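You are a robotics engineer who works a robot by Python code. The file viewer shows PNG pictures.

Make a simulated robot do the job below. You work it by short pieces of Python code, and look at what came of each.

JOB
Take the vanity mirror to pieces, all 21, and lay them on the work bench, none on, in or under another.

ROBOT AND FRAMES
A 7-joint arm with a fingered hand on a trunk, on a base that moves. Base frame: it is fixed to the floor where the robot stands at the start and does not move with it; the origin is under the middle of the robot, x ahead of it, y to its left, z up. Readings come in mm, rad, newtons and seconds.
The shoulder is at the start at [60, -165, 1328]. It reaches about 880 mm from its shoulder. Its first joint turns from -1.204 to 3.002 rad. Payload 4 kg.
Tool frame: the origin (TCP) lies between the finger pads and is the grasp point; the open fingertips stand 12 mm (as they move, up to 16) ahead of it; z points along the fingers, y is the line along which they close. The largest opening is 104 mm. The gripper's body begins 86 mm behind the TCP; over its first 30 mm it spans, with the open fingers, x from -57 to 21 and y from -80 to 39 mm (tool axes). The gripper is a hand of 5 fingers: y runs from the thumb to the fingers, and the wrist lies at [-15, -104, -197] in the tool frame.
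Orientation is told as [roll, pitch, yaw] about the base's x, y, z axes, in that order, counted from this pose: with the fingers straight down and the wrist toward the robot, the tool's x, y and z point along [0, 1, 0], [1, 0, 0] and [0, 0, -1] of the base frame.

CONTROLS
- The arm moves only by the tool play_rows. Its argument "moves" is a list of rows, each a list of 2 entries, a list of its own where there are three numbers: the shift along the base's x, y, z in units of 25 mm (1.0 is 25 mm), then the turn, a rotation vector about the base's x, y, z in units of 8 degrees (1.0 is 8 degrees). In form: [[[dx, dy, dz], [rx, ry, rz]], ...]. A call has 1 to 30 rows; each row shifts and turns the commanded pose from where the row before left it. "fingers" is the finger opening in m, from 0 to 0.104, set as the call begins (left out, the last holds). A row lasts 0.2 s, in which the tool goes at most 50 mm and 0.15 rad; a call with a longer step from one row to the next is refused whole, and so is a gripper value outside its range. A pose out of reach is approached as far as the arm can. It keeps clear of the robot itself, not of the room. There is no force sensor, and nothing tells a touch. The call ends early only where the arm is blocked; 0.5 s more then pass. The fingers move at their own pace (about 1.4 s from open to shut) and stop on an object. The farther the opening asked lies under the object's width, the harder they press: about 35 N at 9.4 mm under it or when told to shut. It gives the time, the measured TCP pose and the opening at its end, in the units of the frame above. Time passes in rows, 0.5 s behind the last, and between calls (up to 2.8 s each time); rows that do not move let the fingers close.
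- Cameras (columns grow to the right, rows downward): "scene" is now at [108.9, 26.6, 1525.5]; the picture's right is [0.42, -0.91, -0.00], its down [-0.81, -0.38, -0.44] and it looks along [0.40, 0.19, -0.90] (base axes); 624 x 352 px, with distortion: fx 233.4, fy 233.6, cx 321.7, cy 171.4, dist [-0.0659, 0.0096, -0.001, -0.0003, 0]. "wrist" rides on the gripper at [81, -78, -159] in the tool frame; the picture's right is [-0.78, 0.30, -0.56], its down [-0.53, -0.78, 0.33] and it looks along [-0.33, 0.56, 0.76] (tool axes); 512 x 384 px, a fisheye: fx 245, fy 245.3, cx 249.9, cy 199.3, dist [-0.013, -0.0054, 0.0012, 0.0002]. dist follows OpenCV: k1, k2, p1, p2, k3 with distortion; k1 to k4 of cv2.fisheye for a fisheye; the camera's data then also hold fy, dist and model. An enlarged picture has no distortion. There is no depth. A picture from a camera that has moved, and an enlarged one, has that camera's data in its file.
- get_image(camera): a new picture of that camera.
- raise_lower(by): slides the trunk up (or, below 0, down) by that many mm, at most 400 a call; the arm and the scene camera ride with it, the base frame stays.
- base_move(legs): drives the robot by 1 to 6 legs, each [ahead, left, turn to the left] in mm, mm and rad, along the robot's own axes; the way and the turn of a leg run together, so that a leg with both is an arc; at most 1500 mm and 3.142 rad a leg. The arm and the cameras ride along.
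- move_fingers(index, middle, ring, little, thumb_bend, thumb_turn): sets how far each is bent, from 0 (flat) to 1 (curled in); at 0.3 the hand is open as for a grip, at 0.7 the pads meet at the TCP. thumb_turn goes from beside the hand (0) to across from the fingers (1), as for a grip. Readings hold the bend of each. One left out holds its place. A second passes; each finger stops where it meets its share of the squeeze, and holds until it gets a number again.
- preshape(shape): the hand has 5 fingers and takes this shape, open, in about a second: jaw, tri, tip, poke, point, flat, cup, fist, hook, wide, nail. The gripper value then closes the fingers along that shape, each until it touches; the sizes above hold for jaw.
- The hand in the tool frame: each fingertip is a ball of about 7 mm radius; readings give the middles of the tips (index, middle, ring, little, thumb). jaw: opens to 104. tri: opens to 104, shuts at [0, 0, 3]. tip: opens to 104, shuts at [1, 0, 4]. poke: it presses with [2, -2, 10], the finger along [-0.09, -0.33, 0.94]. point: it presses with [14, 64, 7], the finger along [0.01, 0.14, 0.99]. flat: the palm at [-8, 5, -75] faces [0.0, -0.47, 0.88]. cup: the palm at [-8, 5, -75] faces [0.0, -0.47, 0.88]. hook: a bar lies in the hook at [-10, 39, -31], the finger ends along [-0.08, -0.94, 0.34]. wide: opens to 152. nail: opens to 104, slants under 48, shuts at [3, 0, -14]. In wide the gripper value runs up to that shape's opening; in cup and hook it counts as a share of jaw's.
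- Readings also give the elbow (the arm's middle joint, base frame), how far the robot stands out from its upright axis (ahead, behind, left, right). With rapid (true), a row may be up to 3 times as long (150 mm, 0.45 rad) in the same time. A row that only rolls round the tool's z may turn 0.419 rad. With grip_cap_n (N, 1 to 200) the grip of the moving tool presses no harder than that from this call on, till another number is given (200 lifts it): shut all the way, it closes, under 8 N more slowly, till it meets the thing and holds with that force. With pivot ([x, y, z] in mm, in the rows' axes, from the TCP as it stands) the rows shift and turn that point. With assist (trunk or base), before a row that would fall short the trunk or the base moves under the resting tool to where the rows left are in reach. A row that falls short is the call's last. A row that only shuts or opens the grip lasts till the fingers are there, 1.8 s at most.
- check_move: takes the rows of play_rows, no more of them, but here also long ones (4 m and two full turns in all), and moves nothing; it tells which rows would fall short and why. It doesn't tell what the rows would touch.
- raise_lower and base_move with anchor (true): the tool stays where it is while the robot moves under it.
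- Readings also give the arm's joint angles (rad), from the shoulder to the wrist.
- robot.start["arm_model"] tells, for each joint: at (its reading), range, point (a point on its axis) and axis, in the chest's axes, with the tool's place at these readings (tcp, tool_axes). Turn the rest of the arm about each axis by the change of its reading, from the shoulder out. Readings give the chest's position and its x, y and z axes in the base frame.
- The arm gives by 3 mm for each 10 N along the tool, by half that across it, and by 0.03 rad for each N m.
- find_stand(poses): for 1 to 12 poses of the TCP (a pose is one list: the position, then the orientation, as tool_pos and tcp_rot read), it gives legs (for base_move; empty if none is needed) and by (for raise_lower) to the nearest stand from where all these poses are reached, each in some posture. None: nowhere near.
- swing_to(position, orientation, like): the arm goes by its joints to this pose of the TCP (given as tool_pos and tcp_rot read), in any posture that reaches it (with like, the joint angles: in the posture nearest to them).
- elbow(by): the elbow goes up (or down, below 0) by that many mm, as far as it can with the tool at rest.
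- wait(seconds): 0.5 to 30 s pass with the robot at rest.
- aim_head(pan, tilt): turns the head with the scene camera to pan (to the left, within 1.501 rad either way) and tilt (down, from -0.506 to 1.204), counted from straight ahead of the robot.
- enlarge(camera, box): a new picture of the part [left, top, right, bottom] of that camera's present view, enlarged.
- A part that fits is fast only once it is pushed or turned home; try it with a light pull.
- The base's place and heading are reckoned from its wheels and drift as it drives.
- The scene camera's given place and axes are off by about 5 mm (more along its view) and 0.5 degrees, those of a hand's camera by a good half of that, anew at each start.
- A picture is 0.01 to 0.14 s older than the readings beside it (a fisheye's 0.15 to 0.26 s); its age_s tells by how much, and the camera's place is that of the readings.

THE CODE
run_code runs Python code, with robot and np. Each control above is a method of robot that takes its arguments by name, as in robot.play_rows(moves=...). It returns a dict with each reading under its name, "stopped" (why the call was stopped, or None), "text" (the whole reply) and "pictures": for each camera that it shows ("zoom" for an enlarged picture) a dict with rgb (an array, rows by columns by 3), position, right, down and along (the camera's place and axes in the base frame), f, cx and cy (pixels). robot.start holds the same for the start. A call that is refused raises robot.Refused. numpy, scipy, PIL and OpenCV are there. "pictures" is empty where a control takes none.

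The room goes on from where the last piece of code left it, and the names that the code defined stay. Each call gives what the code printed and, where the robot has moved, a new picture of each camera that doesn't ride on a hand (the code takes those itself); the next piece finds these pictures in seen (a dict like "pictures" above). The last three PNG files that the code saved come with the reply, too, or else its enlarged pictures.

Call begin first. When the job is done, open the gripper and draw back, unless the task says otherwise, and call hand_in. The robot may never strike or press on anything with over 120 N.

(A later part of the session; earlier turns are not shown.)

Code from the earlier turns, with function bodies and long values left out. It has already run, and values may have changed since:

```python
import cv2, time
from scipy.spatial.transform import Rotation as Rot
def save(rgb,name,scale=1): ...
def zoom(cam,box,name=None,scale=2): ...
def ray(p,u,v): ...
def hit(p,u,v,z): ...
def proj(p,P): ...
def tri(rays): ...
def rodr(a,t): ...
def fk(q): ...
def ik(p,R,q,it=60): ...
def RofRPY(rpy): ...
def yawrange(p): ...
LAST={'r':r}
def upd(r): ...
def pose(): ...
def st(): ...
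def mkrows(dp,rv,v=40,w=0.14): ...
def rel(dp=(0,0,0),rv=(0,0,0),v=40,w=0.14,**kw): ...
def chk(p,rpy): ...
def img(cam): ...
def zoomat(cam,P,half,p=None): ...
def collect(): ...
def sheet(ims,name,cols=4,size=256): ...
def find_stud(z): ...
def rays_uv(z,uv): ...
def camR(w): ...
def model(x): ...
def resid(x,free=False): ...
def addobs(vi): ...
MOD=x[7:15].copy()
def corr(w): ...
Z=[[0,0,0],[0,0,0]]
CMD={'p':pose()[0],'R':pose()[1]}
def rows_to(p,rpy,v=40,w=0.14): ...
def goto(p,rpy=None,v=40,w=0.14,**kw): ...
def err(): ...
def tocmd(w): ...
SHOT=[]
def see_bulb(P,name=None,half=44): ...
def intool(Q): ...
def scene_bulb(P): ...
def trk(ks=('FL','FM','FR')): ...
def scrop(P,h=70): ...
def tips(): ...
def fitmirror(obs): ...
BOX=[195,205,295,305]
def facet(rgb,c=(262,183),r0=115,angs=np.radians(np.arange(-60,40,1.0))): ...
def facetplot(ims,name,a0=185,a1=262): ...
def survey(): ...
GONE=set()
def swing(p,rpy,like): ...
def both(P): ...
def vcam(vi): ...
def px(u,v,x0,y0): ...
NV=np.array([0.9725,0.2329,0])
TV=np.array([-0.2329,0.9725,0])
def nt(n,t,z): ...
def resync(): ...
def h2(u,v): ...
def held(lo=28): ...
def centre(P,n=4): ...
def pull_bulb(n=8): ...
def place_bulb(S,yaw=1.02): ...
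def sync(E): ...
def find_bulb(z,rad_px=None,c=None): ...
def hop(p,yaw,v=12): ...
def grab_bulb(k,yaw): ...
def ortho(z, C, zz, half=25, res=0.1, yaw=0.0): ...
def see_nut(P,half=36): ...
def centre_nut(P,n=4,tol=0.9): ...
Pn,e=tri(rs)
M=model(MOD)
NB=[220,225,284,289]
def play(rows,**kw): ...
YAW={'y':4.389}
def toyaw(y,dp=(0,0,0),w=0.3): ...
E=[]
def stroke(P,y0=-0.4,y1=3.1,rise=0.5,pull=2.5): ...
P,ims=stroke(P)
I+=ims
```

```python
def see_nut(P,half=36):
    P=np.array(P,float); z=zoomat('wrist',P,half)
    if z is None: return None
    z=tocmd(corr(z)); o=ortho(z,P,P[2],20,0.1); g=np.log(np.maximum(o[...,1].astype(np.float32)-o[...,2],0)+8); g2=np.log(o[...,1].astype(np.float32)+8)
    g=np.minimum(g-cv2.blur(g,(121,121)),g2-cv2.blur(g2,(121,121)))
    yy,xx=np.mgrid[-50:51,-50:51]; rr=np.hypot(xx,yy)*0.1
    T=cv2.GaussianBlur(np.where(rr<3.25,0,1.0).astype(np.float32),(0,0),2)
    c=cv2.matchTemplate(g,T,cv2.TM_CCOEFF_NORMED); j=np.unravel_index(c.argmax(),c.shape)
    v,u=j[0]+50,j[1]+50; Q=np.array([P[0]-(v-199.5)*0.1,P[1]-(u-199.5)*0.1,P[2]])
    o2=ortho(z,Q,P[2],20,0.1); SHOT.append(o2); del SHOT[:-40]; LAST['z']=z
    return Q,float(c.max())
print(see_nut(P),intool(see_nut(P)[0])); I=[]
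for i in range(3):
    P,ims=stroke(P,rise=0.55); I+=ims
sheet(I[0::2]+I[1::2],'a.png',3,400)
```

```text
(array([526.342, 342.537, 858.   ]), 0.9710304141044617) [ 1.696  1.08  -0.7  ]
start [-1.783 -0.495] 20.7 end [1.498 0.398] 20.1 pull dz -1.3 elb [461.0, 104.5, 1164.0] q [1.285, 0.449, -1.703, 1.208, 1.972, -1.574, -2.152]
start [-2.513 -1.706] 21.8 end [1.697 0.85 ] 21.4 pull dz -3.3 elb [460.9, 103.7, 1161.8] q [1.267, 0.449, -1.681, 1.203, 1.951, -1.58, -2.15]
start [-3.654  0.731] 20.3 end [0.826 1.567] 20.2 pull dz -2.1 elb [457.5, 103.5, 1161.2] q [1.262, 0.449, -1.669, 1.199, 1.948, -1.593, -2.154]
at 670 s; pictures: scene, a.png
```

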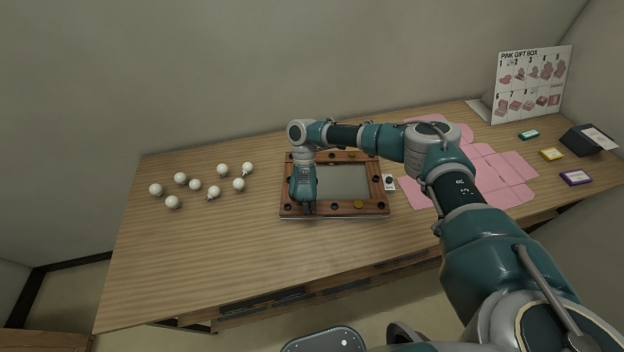

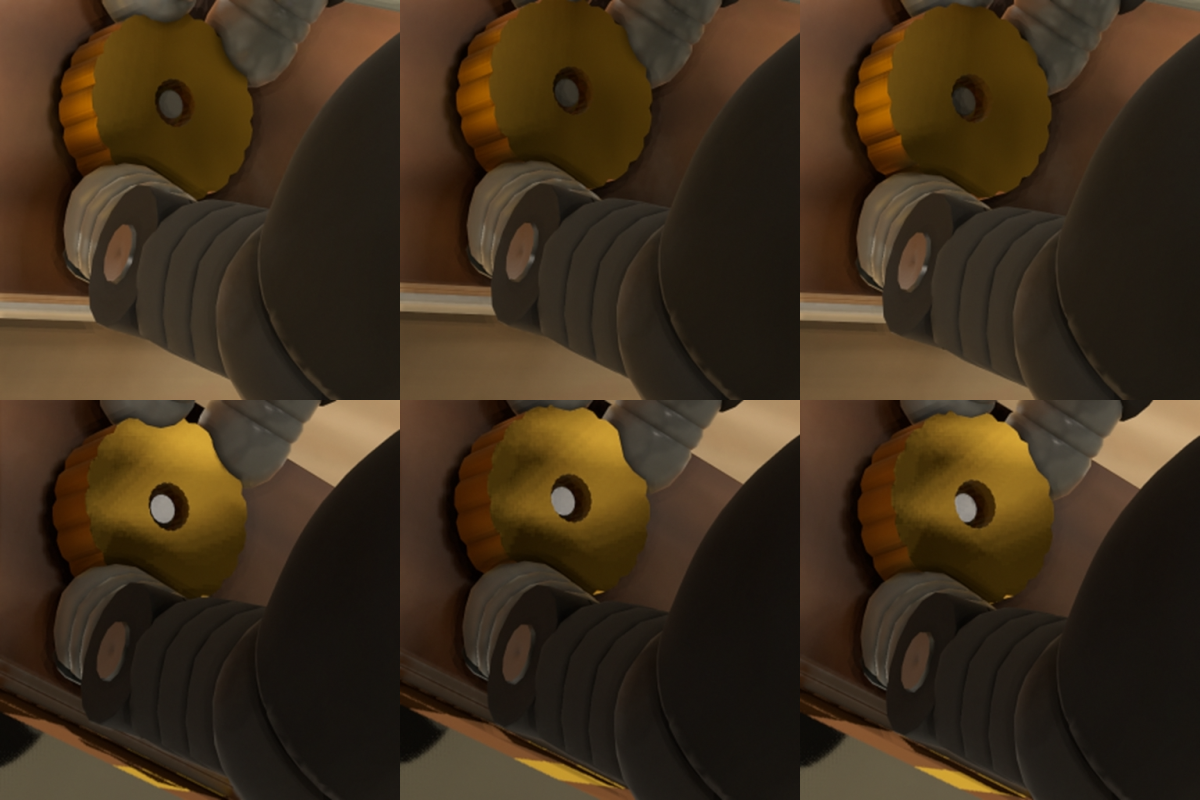

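```python
def stroke(P,y0=-0.4,y1=3.1,cap=11,pitch=0.95):
    P=P.copy(); rise=pitch*(y1-y0)/2/np.pi
    play([Z]*2,fingers=0.038); goto([P[0],P[1],P[2]+1.5],None); toyaw(y0)
    rel([0,0,-2.5]); s=see_nut(P); d=intool(s[0])
    if s[1]<0.6 or np.hypot(*d[:2])>6: raise RuntimeError('nut not seen %s %s'%(s,d))
    if np.hypot(*d[:2])>1.5: rel(CMD['R']@np.r_[d[:2]*0.6,0])
    play([Z]*4,fingers=0.017,grip_cap_n=cap); o0=tips()[0]; est=[s[0]]
    n=4
    for i in range(n):
        toyaw(y0+(y1-y0)*(i+1)/n,[0,0,rise/n],w=0.14); s=see_nut(P+[0,0,rise*(i+1)/n]); d2=intool(s[0]); est.append(s[0])
        if tips()[0]<16 or np.hypot(*d2[:2])>5: print(tips(),d2,s); raise RuntimeError('stroke trouble')
    a=zoom('wrist',NB)['rgb']; e0=err(); rel([0,0,2.5]); dz=err()[2]-e0[2]; up=2.5; free=False
    if dz>-1.5:
        rel([0,0,1.5]); up=4; dz=err()[2]-e0[2]; free=dz>-2.0
    b=zoom('wrist',NB)['rgb']
    P[:2]=np.mean(est,0)[:2]; P[2]+=rise
    print('start',d[:2],o0,'end',d2[:2],tips()[0],'pull',up,round(dz,1),'P',P,'elb',LAST['r']['elbow'],'FREE' if free else '')
    if not free: rel([0,0,-up])
    return P,[a,b],free
P[:2]+=[-1.4,-3.0]; I=[]; t0=time.time(); NS=5
for i in range(6):
    P,ims,free=stroke(P); I+=ims; NS+=1
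    if free: break
sheet(I[0::2]+I[1::2],'a.png',len(I)//2,260); print(NS,time.time()-t0)
```

```text
start [ 0.392 -2.283] 20.8 end [ 2.672 -0.732] 19.5 pull 2.5 -2.0 P [524.422 342.237 860.179] elb [459.4, 102.9, 1157.5] 
start [1.103 2.737] 19.8 end [1.007 2.08 ] 19.5 pull 2.5 -1.7 P [526.112 341.747 860.708] elb [455.5, 102.7, 1152.6] 
start [-1.5    0.689] 20.1 end [3.285 0.544] 19.4 pull 4 -1.2 P [525.762 340.577 861.238] elb [451.6, 97.0, 1145.6] FREE
8 107.96243381500244
at 721 s; pictures: scene, a.png
```

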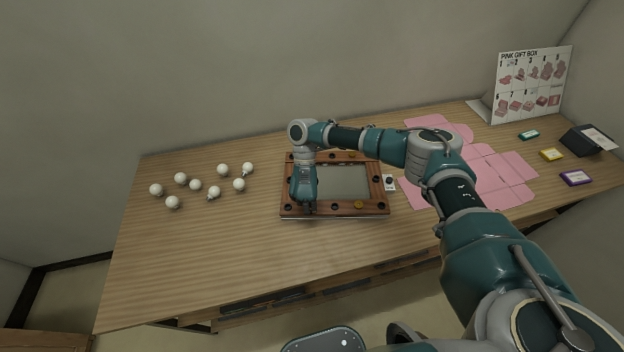

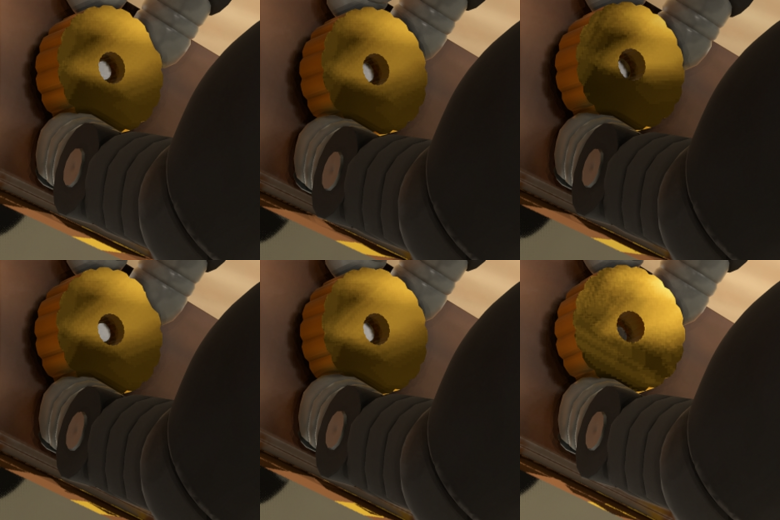

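```python
play([Z]*2,grip_cap_n=7); I=[]
for i in range(6):
    rel([0,0,2]); print(tips(),err()[:3]); I.append(zoom('wrist',BOX)['rgb'])
    if err()[2]<-5: break
sheet(I,'a.png',3,400)
```

```text
(19.7, [8.1, 16.0, 3.6], [-9.1, 13.9, 3.4], [-0.1, -19.1, 2.8]) [ 0.758  4.443 -4.038]
(19.7, [7.9, 17.2, 4.2], [-9.1, 13.9, 3.4], [-0.1, -19.1, 2.8]) [ 1.358  3.343 -4.738]
(20.4, [9.0, 16.8, 3.6], [-9.1, 13.9, 3.4], [1.1, -17.8, 2.7]) [ 2.658  1.543 -3.138]
(20.3, [9.0, 16.8, 3.6], [-9.1, 13.9, 3.4], [1.1, -17.8, 2.7]) [ 1.858  1.943 -4.938]
(19.5, [9.0, 16.8, 3.6], [-8.6, 15.7, 3.1], [0.4, -18.1, 3.0]) [ 1.458  1.243 -4.538]
(20.4, [9.0, 16.8, 3.6], [-8.6, 15.7, 3.1], [0.3, -19.1, 3.1]) [ 1.458  1.243 -3.138]
at 725 s; pictures: scene, a.png
```

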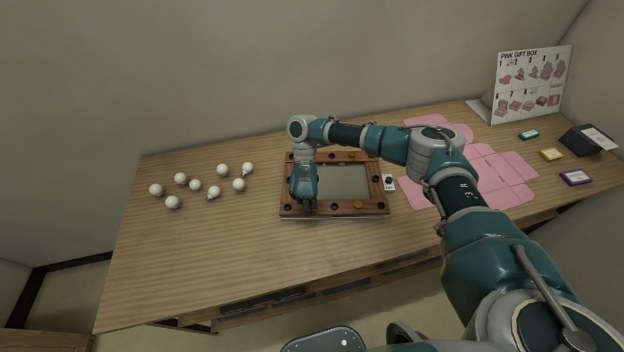

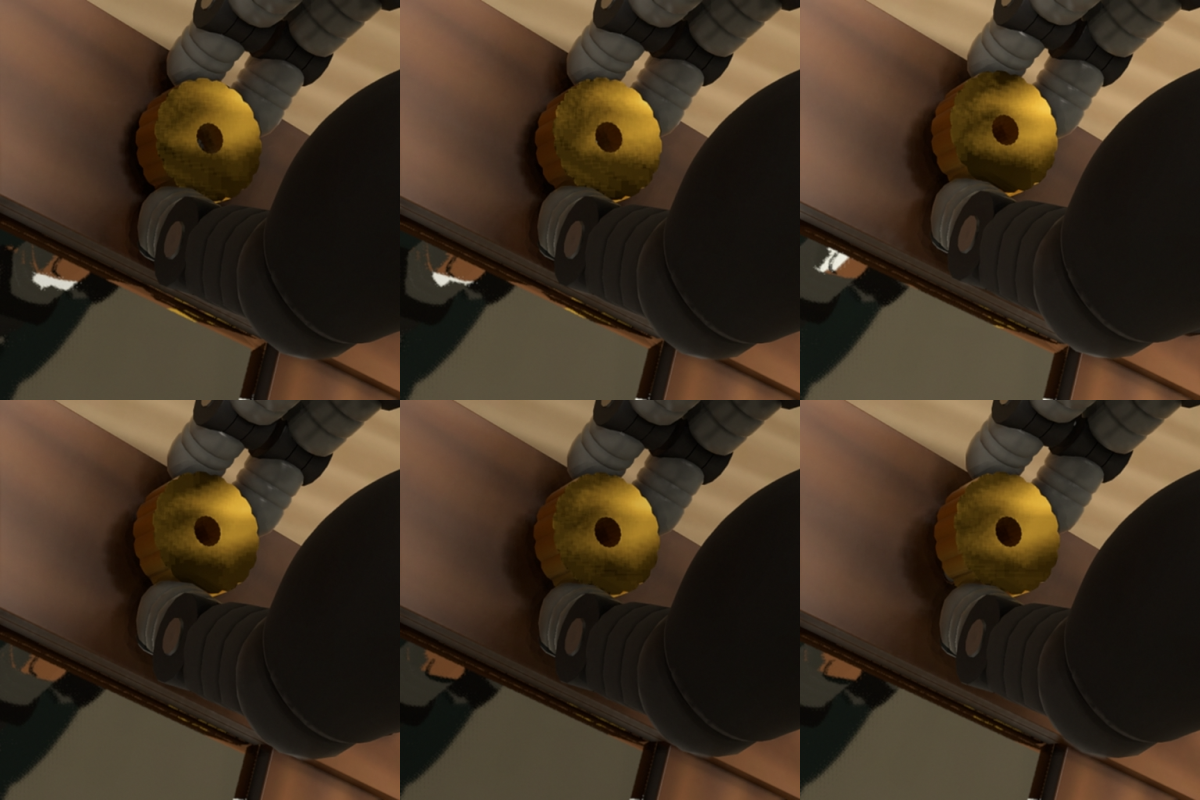

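```python
E=[]; rel([0,0,12],v=4); E.append(err()); print(tips())
toyaw(1.6,[-20,0,5],w=0.12); E.append(err()); toyaw(0.3,[-30,-40,0],w=0.12); E.append(err()); print(np.array(E),tips()); sync(E); goto(CMD['p'],[0,0,0.3])
def benchmap(name,zz=803,res=1.0,n0=350,n1=1020,t0=-350,t1=850,p=None):
    s=p or img('scene'); ns=np.arange(n1,n0,-res); ts=np.arange(t1,t0,-res); T,N=np.meshgrid(ts,ns)
    XY=N.ravel()[:,None]*NV[:2]+T.ravel()[:,None]*TV[:2]; uv=proj(s,np.c_[XY,np.full(len(XY),zz)]).astype(np.float32)
    o=cv2.remap(s['rgb'],uv[:,0].reshape(T.shape),uv[:,1].reshape(T.shape),cv2.INTER_CUBIC)
    for t in range(-300,t1,100): u=int((t1-t)/res); cv2.line(o,(u,0),(u,o.shape[0]),(0,255,255),1); cv2.putText(o,str(t),(u+2,12),0,0.45,(255,255,255),1)
    for n in range(400,n1,100): v=int((n1-n)/res); cv2.line(o,(0,v),(o.shape[1],v),(0,255,255),1); cv2.putText(o,str(n),(2,v-2),0,0.45,(255,255,255),1)
    save(o,name)
benchmap('a.png'); w=img('wrist'); save(zoomat('wrist',np.r_[P[:2],850],40,w)['rgb'],'b.png')
```

```text
(20.4, [9.0, 16.8, 3.6], [-8.6, 15.7, 3.1], [0.3, -19.1, 3.1])
[[ 0.658  0.643 -2.938  2.129  2.91  -4.003]
 [ 2.458  2.843 -2.638  5.919  3.156 -5.991]
 [ 1.958  1.043 -2.638  0.293 -0.956 -5.   ]] (20.9, [9.8, 17.7, 3.9], [-8.6, 15.7, 3.1], [1.2, -18.9, 3.7])
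at 733 s; pictures: scene, a.png, b.png
```

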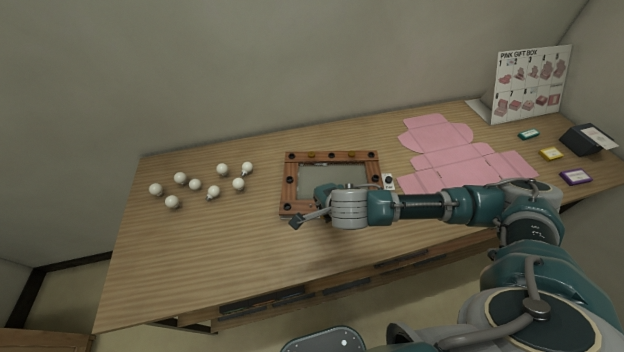

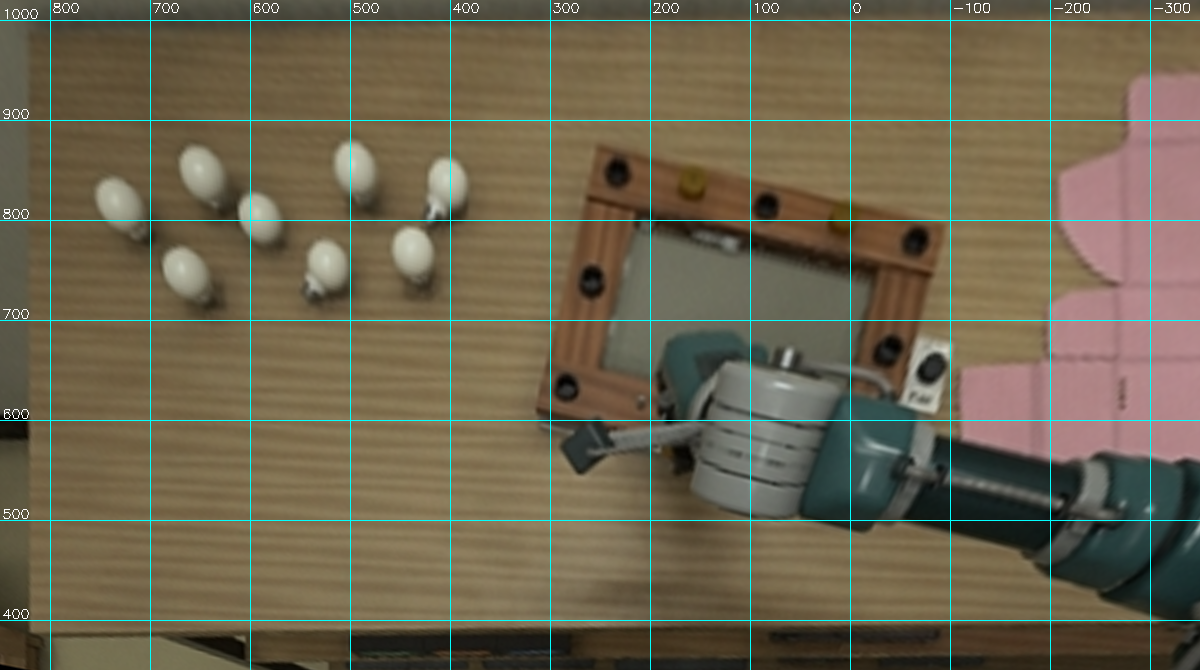

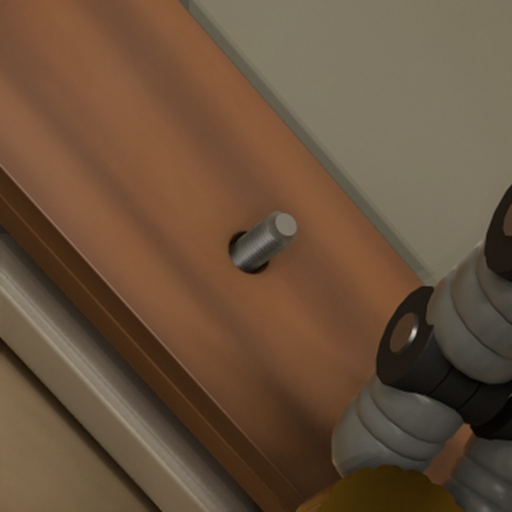

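```python
GONE.add('nNL')
goto([560,250,930],[0,0,0.2]); YAW['y']=0.2; r=upd(robot.raise_lower(by=-35)); CMD['p'][2]-=35; print(err())
NSL=[nt(828,-125,0),nt(775,-145,0),nt(722,-140,0),nt(835,-62,0)]
for S in NSL: print([chk(S+[0,0,815],[0,0,y]).split('\n')[0][:25] for y in (-0.3,0.0)])
def place_nut(S,yaw=-0.1):
    E=[]; toyaw(yaw,S+[0,0,890]-CMD['p'],w=0.12) if False else None
    goto(S+[0,0,890],[0,0,yaw],v=25,w=0.12); YAW['y']=yaw; E.append(err()); assert tips()[0]>17
    goto(S+[0,0,840],None,v=15); E.append(err()); goto(S+[0,0,824],None,v=8); E.append(err()); sync(E); goto(S+[0,0,820],[0,0,yaw])
    for i in range(7):
        rel([0,0,-1.5]); e=err()
        if e[2]>2.2 and CMD['p'][2]<816: break
    print('touch',CMD['p'][2],e,tips()); a=zoom('wrist',BOX)['rgb']; rel([0,0,max(e[2],0)+0.3]); play([Z]*3,fingers=0.038); rel([0,0,25],v=8); b=zoom('wrist',BOX)['rgb']; goto(S+[0,0,900],None,v=25); return [a,b]
```

```text
[ 1.    -0.7   -0.    -0.575 -2.161  6.999]
['every row is in reach', 'every row is in reach']
['every row is in reach', 'every row is in reach']
['every row is in reach', 'every row is in reach']
['every row is in reach', 'every row is in reach']
at 735 s; pictures: scene
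```

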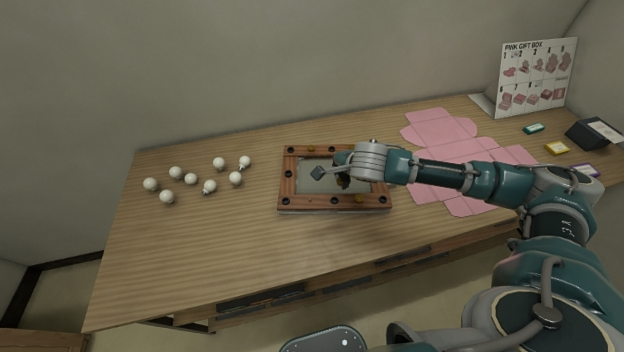

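```python
I=place_nut(NSL[0]); sheet(I,'a.png',2,400)
def start_nut(k,yaw):
    P=M[k].copy(); E=[]; goto(P+[0,0,45],[0,0,yaw],fingers=0.042); YAW['y']=yaw; E.append(err()); goto(P+[0,0,20],None); E.append(err()); goto(P+[0,0,8],None); E.append(err()); sync(E)
    goto(P+[0,0,8],[0,0,yaw]); s=see_nut(P); print(k,s,P); assert s[1]>0.7 and np.linalg.norm(s[0]-P)<10
    return s[0]
P=start_nut('nNR',0.5); st()
print([ (y,'every' in robot.check_move(moves=[[[0,0,-0.3],[0,0,0]]]+[[[0,0,0],[0,0,float(np.degrees(y-0.5)/8/10)]]]*10)['text']) for y in (-1.2,-0.8,-0.4,2.6,3.1,3.5)])
```

```text
touch 809.5 [ 0.358  0.021  2.2   -1.394 -3.88  -0.002] (20.2, [9.2, 17.4, 3.4], [-8.6, 15.7, 3.1], [-0.3, -17.2, 2.6])
nNR (array([525.944, 201.024, 857.   ]), 0.9562756419181824) [522.494 200.274 857.   ]
t 754.9 pos [521.8, 199.6, 865.8] rot [-0.003, -0.002, 0.498] open 41.7 q [0.785, 1.293, -1.262, 2.19, 0.621, -0.864, 0.904] elb [294.2, -134.4, 1148.4] chest [41.6, 302.4, 1221.9]
[(-1.2, True), (-0.8, True), (-0.4, True), (2.6, True), (3.1, True), (3.5, True)]
at 755 s; pictures: scene, a.png
```

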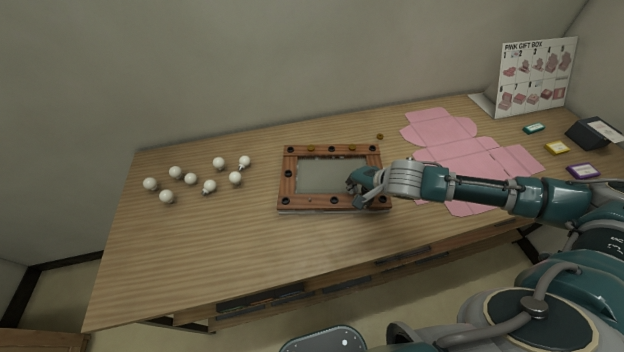

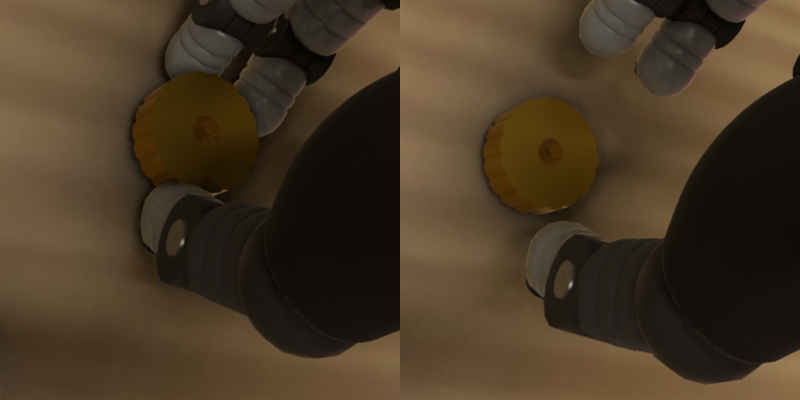

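```python
def stroke(P,y0=-0.4,y1=3.1,cap=11,pitch=0.95,test=True):
    P=P.copy(); rise=pitch*(y1-y0)/2/np.pi
    play([Z]*2,fingers=0.038); goto([P[0],P[1],P[2]+2.5],None); E=[err()]; toyaw((y0+YAW['y'])/2); E.append(err()); toyaw(y0); E.append(err())
    sync([np.mean(E,0)*0.7]); goto([P[0],P[1],P[2]-0.8],[0,0,y0]); s=see_nut(P); d=intool(s[0])
    if s[1]<0.6 or np.hypot(*d[:2])>6: raise RuntimeError('nut not seen %s %s'%(s,d))
    if np.hypot(*d[:2])>1.5: rel(CMD['R']@np.r_[d[:2]*0.6,0])
    play([Z]*4,fingers=0.0165,grip_cap_n=cap); o0=tips()[0]; est=[s[0]]
    n=4
    for i in range(n):
        toyaw(y0+(y1-y0)*(i+1)/n,[0,0,rise/n],w=0.14); s=see_nut(P+[0,0,rise*(i+1)/n]); d2=intool(s[0]); est.append(s[0])
        if tips()[0]<16 or np.hypot(*d2[:2])>5.5: print(tips(),d2,s); raise RuntimeError('stroke trouble')
    a=zoom('wrist',NB)['rgb']; b=a; free=False; up=0; dz=0
    if test:
        e0=err(); rel([0,0,2.5]); dz=err()[2]-e0[2]; up=2.5
        if dz>-1.7:
            rel([0,0,1.5]); up=4; dz=err()[2]-e0[2]; free=dz>-2.2
        b=zoom('wrist',NB)['rgb']
    P[:2]=np.mean(est,0)[:2]; P[2]+=rise
    print('start',d[:2],o0,'end',d2[:2],tips()[0],'pull',up,round(dz,1),'P',P,'elb',LAST['r']['elbow'],'FREE' if free else '')
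    if test and not free: rel([0,0,-up])
    return P,[a,b],free
I=[]
for i in range(4):
    P,ims,free=stroke(P,cap=16 if i==0 else 11,test=i>=3); I+=ims[1:]
    if free: break
sheet(I,'a.png',len(I),300)
```

```text
start [-3.896  4.524] 21.4 end [1.873 0.763] 21.0 pull 0 0 P [527.274 196.594 857.529] elb [413.7, -15.1, 1126.4] 
start [ 0.116 -2.166] 21.0 end [ 2.084 -0.907] 19.6 pull 0 0 P [525.724 196.424 858.058] elb [406.7, -16.9, 1110.8] 
start [ 2.992 -2.296] 20.4 end [ 0.98  -1.462] 21.3 pull 0 0 P [525.754 198.694 858.588] elb [405.6, -15.6, 1104.6] 
start [1.022 0.491] 22.3 end [ 1.646 -0.119] 20.4 pull 2.5 -2.4 P [525.464 198.144 859.117] elb [405.9, -15.5, 1103.6]
at 816 s; pictures: scene, a.png
```

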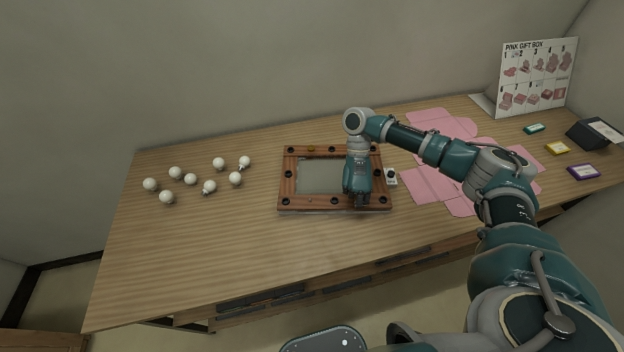

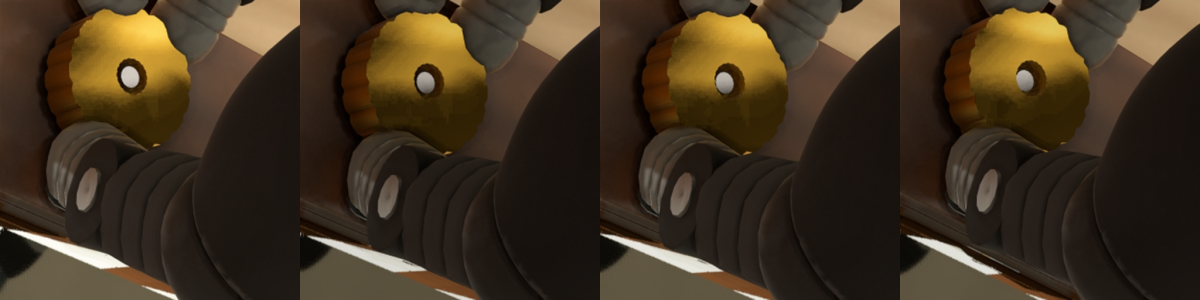

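```python
I=[]
for i in range(6):
    P,ims,free=stroke(P,test=i>=1); I+=ims
    if free: break
sheet(I[0::2]+I[1::2],'a.png',len(I)//2,300)
```

```text
start [1.868 1.979] 22.8 end [1.33  2.627] 20.9 pull 0 0 P [525.634 198.674 859.646] elb [404.9, -9.7, 1100.8] 
(21.4, [8.4, 16.0, 2.9], [-9.3, 14.7, 3.0], [1.5, -17.5, 1.6]) [-3.876 11.709 -0.8  ] (array([521.584, 210.324, 860.043]), 0.6921510696411133)
Traceback (most recent call last):
  File "code88", line 4, in <module>
    P,ims,free=stroke(P,test=i>=1); I+=ims
               ~~~~~~^^^^^^^^^^^^^
  File "code87", line 12, in stroke
    if tips()[0]<16 or np.hypot(*d2[:2])>5.5: print(tips(),d2,s); raise RuntimeError('stroke trouble')
                                                                  ^^^^^^^^^^^^^^^^^^^^^^^^^^^^^^^^^^^^
RuntimeError: stroke trouble
at 845 s; pictures: scene, 1738_zoom.png, 1741_zoom.png, 1744_zoom.png
```

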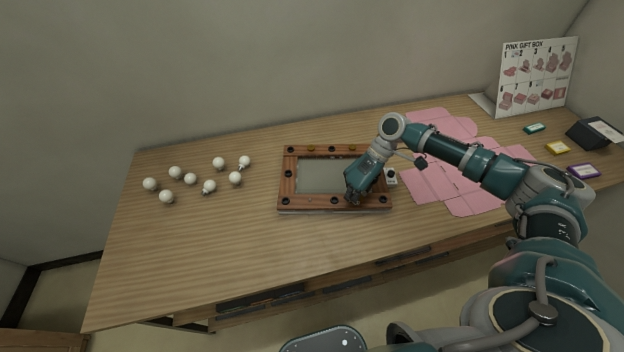

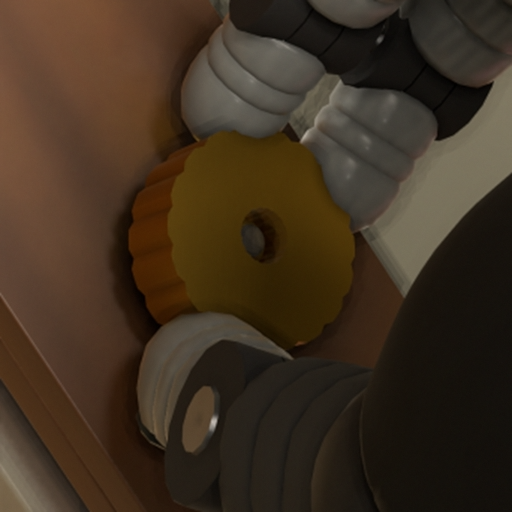

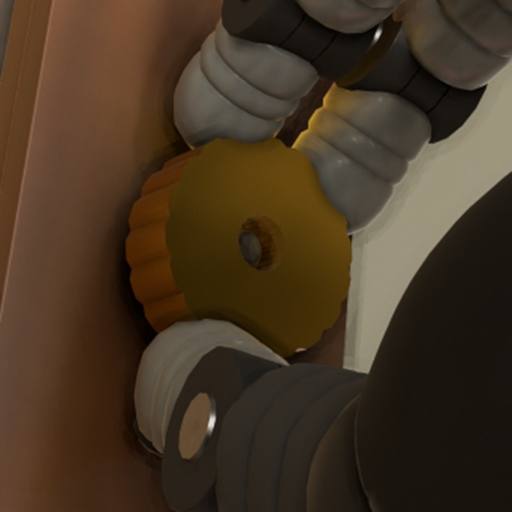

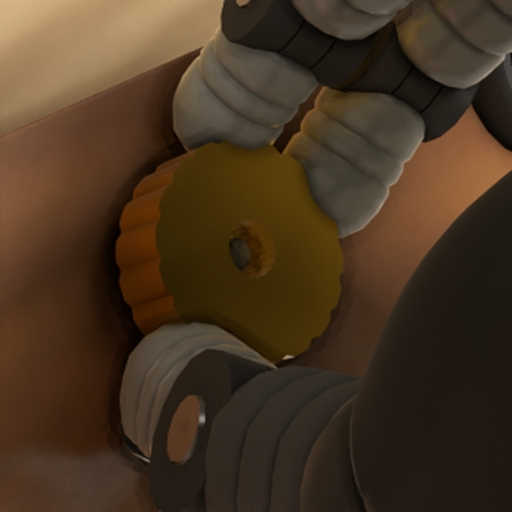

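```python
def see_nut(P,half=36):
    P=np.array(P,float); z=zoomat('wrist',P,half)
    if z is None: return None
    z=tocmd(corr(z)); o=ortho(z,P,P[2],26,0.1).astype(np.float32); c0=259.5
    Y=np.clip((o[...,1]-o[...,2])/(o[...,0]+10),0.3,0.55)
    yy,xx=np.mgrid[-160:161,-160:161]; T=cv2.GaussianBlur((np.hypot(xx,yy)<130).astype(np.float32),(0,0),3)
    cd=cv2.matchTemplate(Y,T,cv2.TM_CCOEFF_NORMED); jd=np.array(np.unravel_index(cd.argmax(),cd.shape))+160
    g=np.log(np.maximum(o[...,1]-o[...,2],0)+8); g2=np.log(o[...,1]+8); g=np.minimum(g-cv2.blur(g,(121,121)),g2-cv2.blur(g2,(121,121)))
    yy,xx=np.mgrid[-50:51,-50:51]; T=cv2.GaussianBlur(np.where(np.hypot(xx,yy)<32.5,0,1.0).astype(np.float32),(0,0),2)
    c=cv2.matchTemplate(g,T,cv2.TM_CCOEFF_NORMED); VV,UU=np.mgrid[:c.shape[0],:c.shape[1]]; c[np.hypot(VV+50-jd[0],UU+50-jd[1])>22]=-1
    j=np.array(np.unravel_index(c.argmax(),c.shape))+50; sc=float(c.max())
    if sc<0.75 and cd.max()>0.6: j=jd; sc=float(cd.max())
    Q=np.array([P[0]-(j[0]-c0)*0.1,P[1]-(j[1]-c0)*0.1,P[2]])
    SHOT.append(ortho(z,Q,P[2],20,0.1)); del SHOT[:-40]; LAST['z']=z
    return Q,sc
s=see_nut(P+[0,0,0.4]); print(s,intool(s[0]),YAW)
toyaw(3.1,[0,0,0.13],w=0.14); P[2]+=0.53; I=[]
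for i in range(4):
    P,ims,free=stroke(P); I+=ims
    if free: break
sheet(I[0::2]+I[1::2],'a.png',len(I)//2,300)
```

```text
(array([523.884, 196.424, 860.046]), 0.8908580541610718) [ 2.758 -0.721 -0.803] {'y': 2.225}
start [ 2.124 -2.038] 23.3 end [2.628 0.611] 20.6 pull 4 -3.6 P [524.284 199.284 860.705] elb [403.6, -14.7, 1102.9] 
start [0.671 2.485] 21.6 end [0.905 1.544] 20.8 pull 4 0.8 P [525.354 198.954 861.234] elb [402.9, -16.3, 1107.3] FREE
at 883 s; pictures: scene, a.png
```

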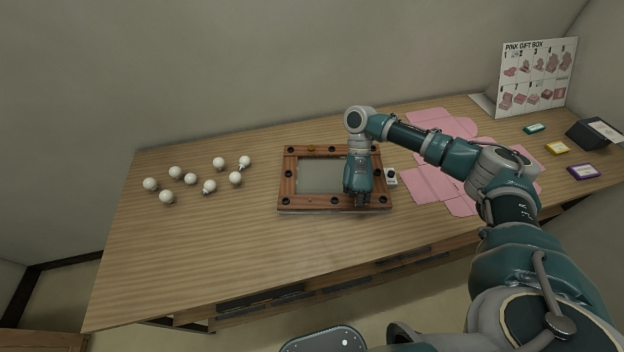

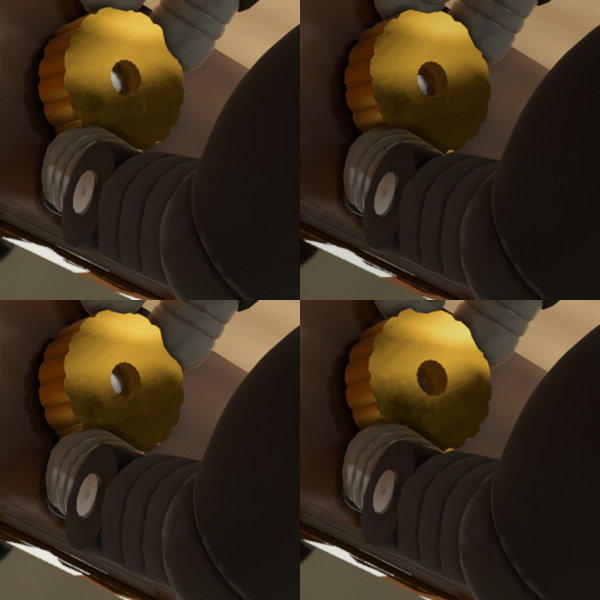

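```python
def lift_nut():
    play([Z]*2,grip_cap_n=7); e0=err()
    for i in range(3):
        rel([0,0,4],v=2); assert err()[2]-e0[2]>-3.5 and tips()[0]>17,(err(),tips())
    rel([0,0,12],v=4); print(tips(),err())
lift_nut(); GONE.add('nNR'); toyaw(1.5,[20,0,3],w=0.13); toyaw(0.1,[60,-30,0],w=0.13)
I=place_nut(NSL[1]); sheet(I,'a.png',2,400)
P=start_nut('nFL',0.5); st()
def yawok(ys): return [ (y,'every' in robot.check_move(moves=[[[0,0,-0.3],[0,0,0]]]+[[[0,0,0],[0,0,float(np.degrees(y-YAW['y'])/8/10)]]]*10)['text']) for y in ys]
print(yawok((-2.0,-1.6,-1.2,-0.8,-0.4,1.6,1.9,2.2,2.5,2.8)))
```

```text
(20.9, [9.6, 17.3, 4.0], [-7.7, 17.7, 3.4], [0.7, -17.9, 1.7]) [-0.214 -0.174 -0.134 23.152  2.994 -4.046]
touch 811.0 [-0.158  1.215  2.2    1.786 -2.193 -3.998] (20.4, [9.6, 17.3, 4.0], [-9.5, 17.7, 4.1], [0.2, -18.0, 2.4])
nFL (array([739.809, 340.806, 857.   ]), 0.9676002860069275) [732.059 341.556 857.   ]
t 909.1 pos [731.4, 340.9, 865.0] rot [0.005, -0.004, 0.504] open 40.7 q [1.068, 0.62, -1.222, 1.328, 0.883, -0.916, 0.489] elb [428.4, 43.0, 1090.8] chest [43.8, 304.0, 1223.7]
[(-2.0, False), (-1.6, False), (-1.2, True), (-0.8, True), (-0.4, True), (1.6, True), (1.9, False), (2.2, False), (2.5, False), (2.8, False)]
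at 909 s; pictures: scene, a.png
```

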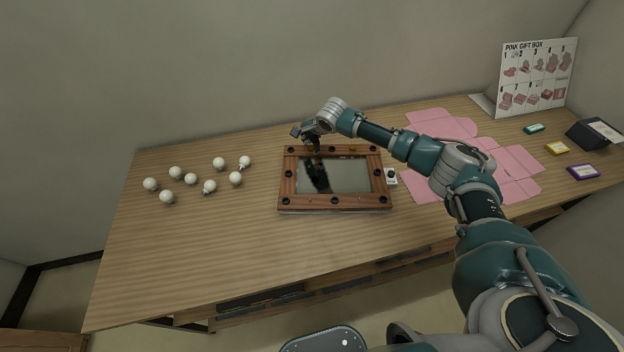

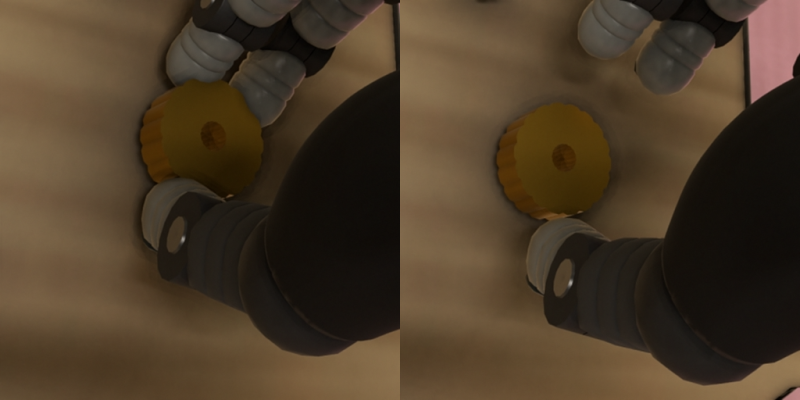

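```python
I=[]; tot=0
for i in range(6):
    P,ims,free=stroke(P,y0=-1.0,y1=1.5,cap=16 if i==0 else 11,test=False); I+=ims[1:]; tot+=2.5
sheet(I,'a.png',len(I),260)
```

```text
start [-1.782 -1.204] 19.7 end [ 0.453 -0.112] 20.2 pull 0 0 P [736.879 341.436 857.378] elb [449.4, 110.0, 1097.4] 
start [2.154 0.254] 22.4 end [ 1.288 -3.319] 20.9 pull 0 0 P [737.609 340.426 857.756] elb [450.2, 109.6, 1102.7] 
start [1.848 0.176] 21.7 end [ 1.917 -0.397] 23.3 pull 0 0 P [737.999 341.656 858.134] elb [451.8, 109.5, 1106.4] 
start [-1.012  0.004] 19.9 end [ 2.242 -1.613] 20.3 pull 0 0 P [736.469 341.286 858.512] elb [453.8, 106.5, 1110.3] 
start [1.433 0.267] 18.7 end [ 1.565 -1.264] 18.7 pull 0 0 P [736.079 341.536 858.89 ] elb [454.5, 102.4, 1110.6] 
start [1.794 0.26 ] 20.7 end [0.553 0.161] 20.8 pull 0 0 P [738.049 342.166 859.268] elb [456.1, 105.8, 1116.4]
at 996 s; pictures: scene, a.png
```

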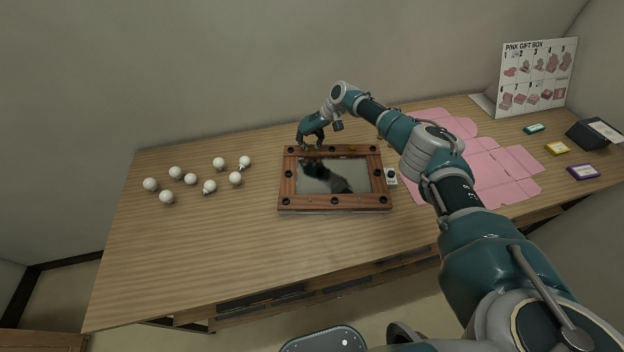

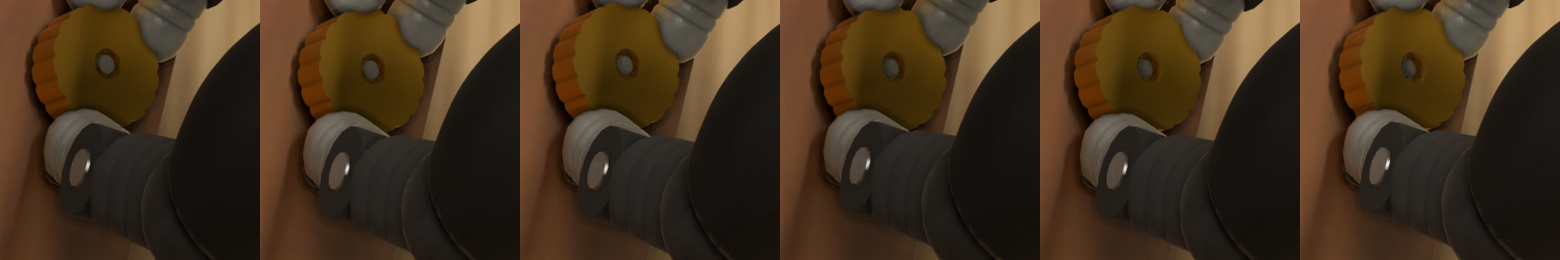

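```python
I=[]
for i in range(7):
    P,ims,free=stroke(P,y0=-1.0,y1=1.5,test=i>=2); I+=ims; tot+=2.5
    if free: break
print(tot/6.283); sheet(I[0::2]+I[1::2],'a.png',len(I)//2,260)
```

```text
start [-1.522  2.648] 21.4 end [1.648 1.467] 20.9 pull 0 0 P [738.159 340.936 859.646] elb [453.0, 105.2, 1116.1] 
start [2.335 1.083] 20.3 end [ 2.84  -0.663] 20.6 pull 0 0 P [738.329 340.366 860.024] elb [454.5, 107.1, 1115.7] 
start [ 1.318 -1.59 ] 19.6 end [ 1.769 -1.91 ] 19.0 pull 2.5 -2.9 P [737.719 340.496 860.402] elb [455.0, 101.0, 1120.8] 
start [-0.316 -1.451] 21.5 end [3.067 0.133] 19.3 pull 4 -2.9 P [735.989 340.466 860.78 ] elb [454.9, 105.2, 1116.7] 
start [ 2.772 -2.558] 19.6 end [ 0.603 -3.09 ] 20.1 pull 4 -1.6 P [736.259 341.776 861.158] elb [455.5, 105.1, 1113.9] FREE
4.376890020690753
at 1072 s; pictures: scene, a.png
```

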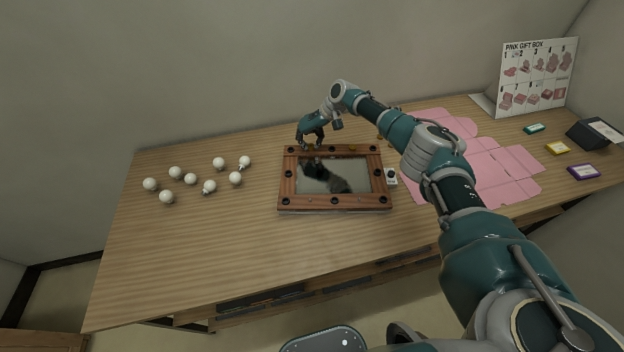

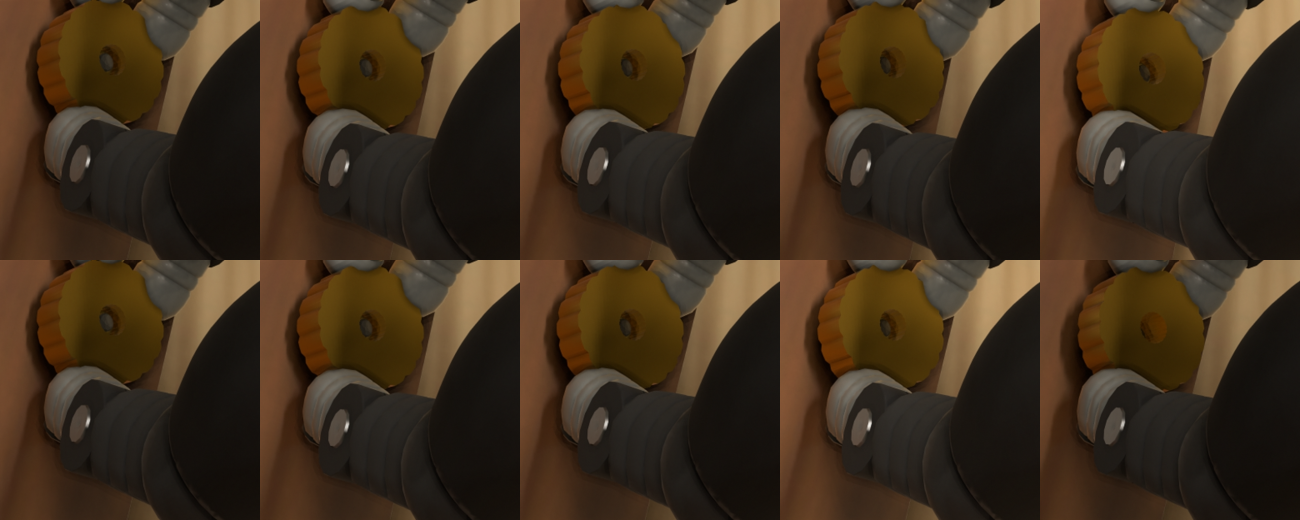

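```python
lift_nut(); GONE.add('nFL'); toyaw(0.4,[0,-80,3],w=0.13)
I=place_nut(NSL[3]); sheet(I,'a.png',2,400)
MOD[:3]=[630.5,269.5,-0.02]; M=model(MOD)
P=start_nut('nFR',0.2); st()
print(yawok((-2.3,-2.0,-1.6,-1.2,1.2,1.4,1.6,1.9)))
```

```text
(19.2, [10.0, 16.5, 4.4], [-9.1, 16.9, 3.0], [-0.4, -18.1, 3.2]) [ 2.341 -0.456 -0.258 -0.364 -4.987 -4.   ]
touch 811.0 [-0.277  0.224  2.6   -3.88   1.394  0.002] (19.2, [7.8, 15.5, 3.9], [-8.1, 15.8, 4.2], [0.6, -18.9, 3.4])
nFR (array([736.78 , 196.078, 857.   ]), 0.9630705118179321) [733.03  195.628 857.   ]
t 1094.5 pos [731.1, 196.2, 864.6] rot [0.002, 0.0, 0.2] open 40.5 q [1.213, 0.925, -1.518, 1.464, 0.89, -0.82, 0.843] elb [398.2, -46.3, 1150.6] chest [43.4, 301.6, 1225.6]
[(-2.3, False), (-2.0, True), (-1.6, True), (-1.2, True), (1.2, True), (1.4, True), (1.6, True), (1.9, True)]
at 1095 s; pictures: scene, a.png
```

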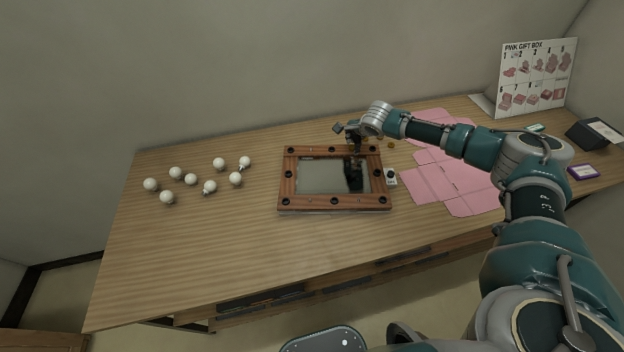

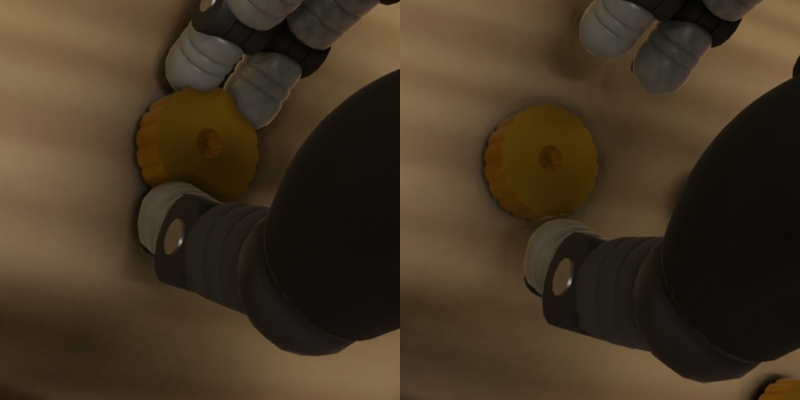

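```python
I=[]; tot=0
for i in range(5):
    P,ims,free=stroke(P,y0=-1.5,y1=1.6,cap=16 if i==0 else 11,test=False); I+=ims[1:]; tot+=3.1
sheet(I,'a.png',len(I),260)
```

```text
start [0.104 0.659] 20.3 end [ 0.974 -0.822] 19.8 pull 0 0 P [736.63  195.408 857.469] elb [439.3, 41.7, 1126.4] 
start [ 1.058 -0.075] 22.5 end [1.336 0.489] 21.9 pull 0 0 P [737.68  195.298 857.937] elb [443.8, 45.5, 1123.8] 
start [ 0.117 -0.944] 19.2 end [ 1.859 -0.296] 19.7 pull 0 0 P [737.43  195.408 858.406] elb [439.2, 47.4, 1121.4] 
start [ 0.381 -0.424] 24.8 end [0.728 0.772] 24.2 pull 0 0 P [737.36  195.578 858.875] elb [444.1, 49.1, 1125.7] 
start [-0.025 -0.353] 24.3 end [0.261 3.059] 23.9 pull 0 0 P [737.25  195.928 859.344] elb [443.7, 44.3, 1120.4]
at 1165 s; pictures: scene, a.png
```

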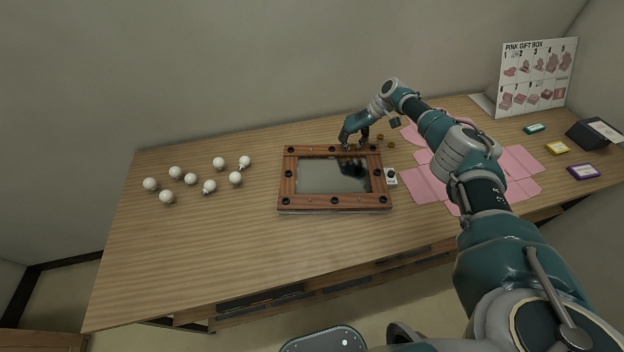

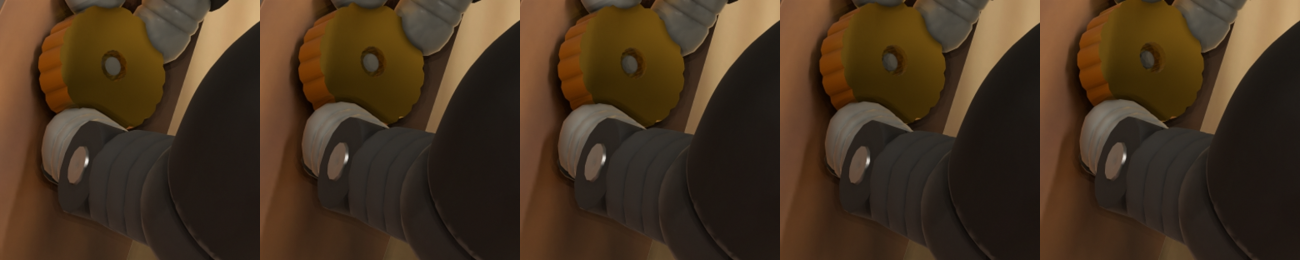

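```python
assert tot>15.4
I=[]
for i in range(6):
    P,ims,free=stroke(P,y0=-1.5,y1=1.6,test=i>=2); I+=ims; tot+=3.1
    if free: break
print(tot/6.283); sheet(I[0::2]+I[1::2],'a.png',len(I)//2,260)
```

```text
start [ 1.179 -0.368] 23.4 end [ 0.58  -1.033] 22.4 pull 0 0 P [737.02  195.198 859.812] elb [439.8, 46.0, 1122.6] 
start [ 0.729 -2.505] 22.9 end [0.376 0.131] 21.7 pull 0 0 P [736.95  195.808 860.281] elb [440.1, 45.5, 1118.6] 
start [-0.653 -1.4  ] 25.1 end [ 2.812 -0.378] 21.6 pull 4 -2.7 P [736.16  196.038 860.75 ] elb [440.2, 46.6, 1121.8] 
start [3.552 0.101] 21.8 end [ 2.401 -0.67 ] 20.5 pull 4 0.4 P [737.17  195.588 861.218] elb [441.9, 41.2, 1115.4] FREE
4.440553875537164
at 1227 s; pictures: scene, a.png
```

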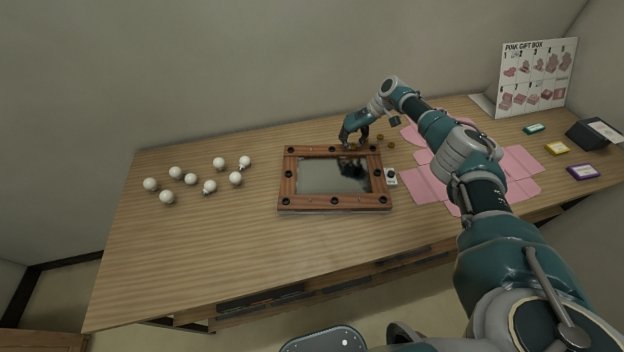

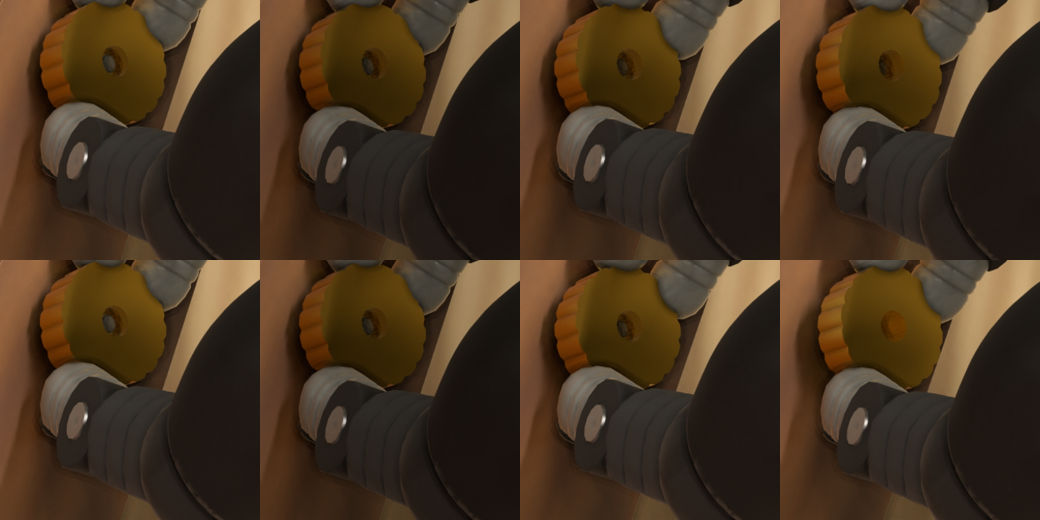

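```python
lift_nut(); GONE.add('nFR'); toyaw(0.3,[0,-30,3],w=0.13)
I=place_nut(nt(718,-140,0),-0.2); sheet(I,'a.png',2,400)
goto([560,260,960],[0,0,0.3]); YAW['y']=0.3; goto([500,270,930],[0,-0.5,0.3]); st()
w=img('wrist'); za=tocmd(corr(zoom('wrist',[20,110,290,380]))); save(za['rgb'],'b.png',2)
goto([520,560,960],[0,0,0.9]); zs=zoom('scene',[268,135,408,215],'c.png')
```

```text
(20.7, [8.3, 17.1, 2.5], [-9.7, 15.3, 3.2], [-0.4, -18.9, 3.3]) [-0.69   0.572 -0.318  3.114 -3.912 -1.006]
touch 809.5 [-0.161 -0.572  2.8    0.397  1.96   0.   ] (21.6, [9.1, 16.0, 3.2], [-9.0, 15.5, 3.6], [-0.4, -18.9, 3.3])
t 1251.7 pos [502.5, 271.0, 928.9] rot [0.006, -0.496, 0.302] open 37.4 q [0.838, 1.169, -1.55, 2.464, -0.3, -1.244, 1.618] elb [319.4, -112.2, 1122.5] chest [41.1, 302.3, 1223.5]
at 1254 s; pictures: scene, a.png, b.png, c.png
```

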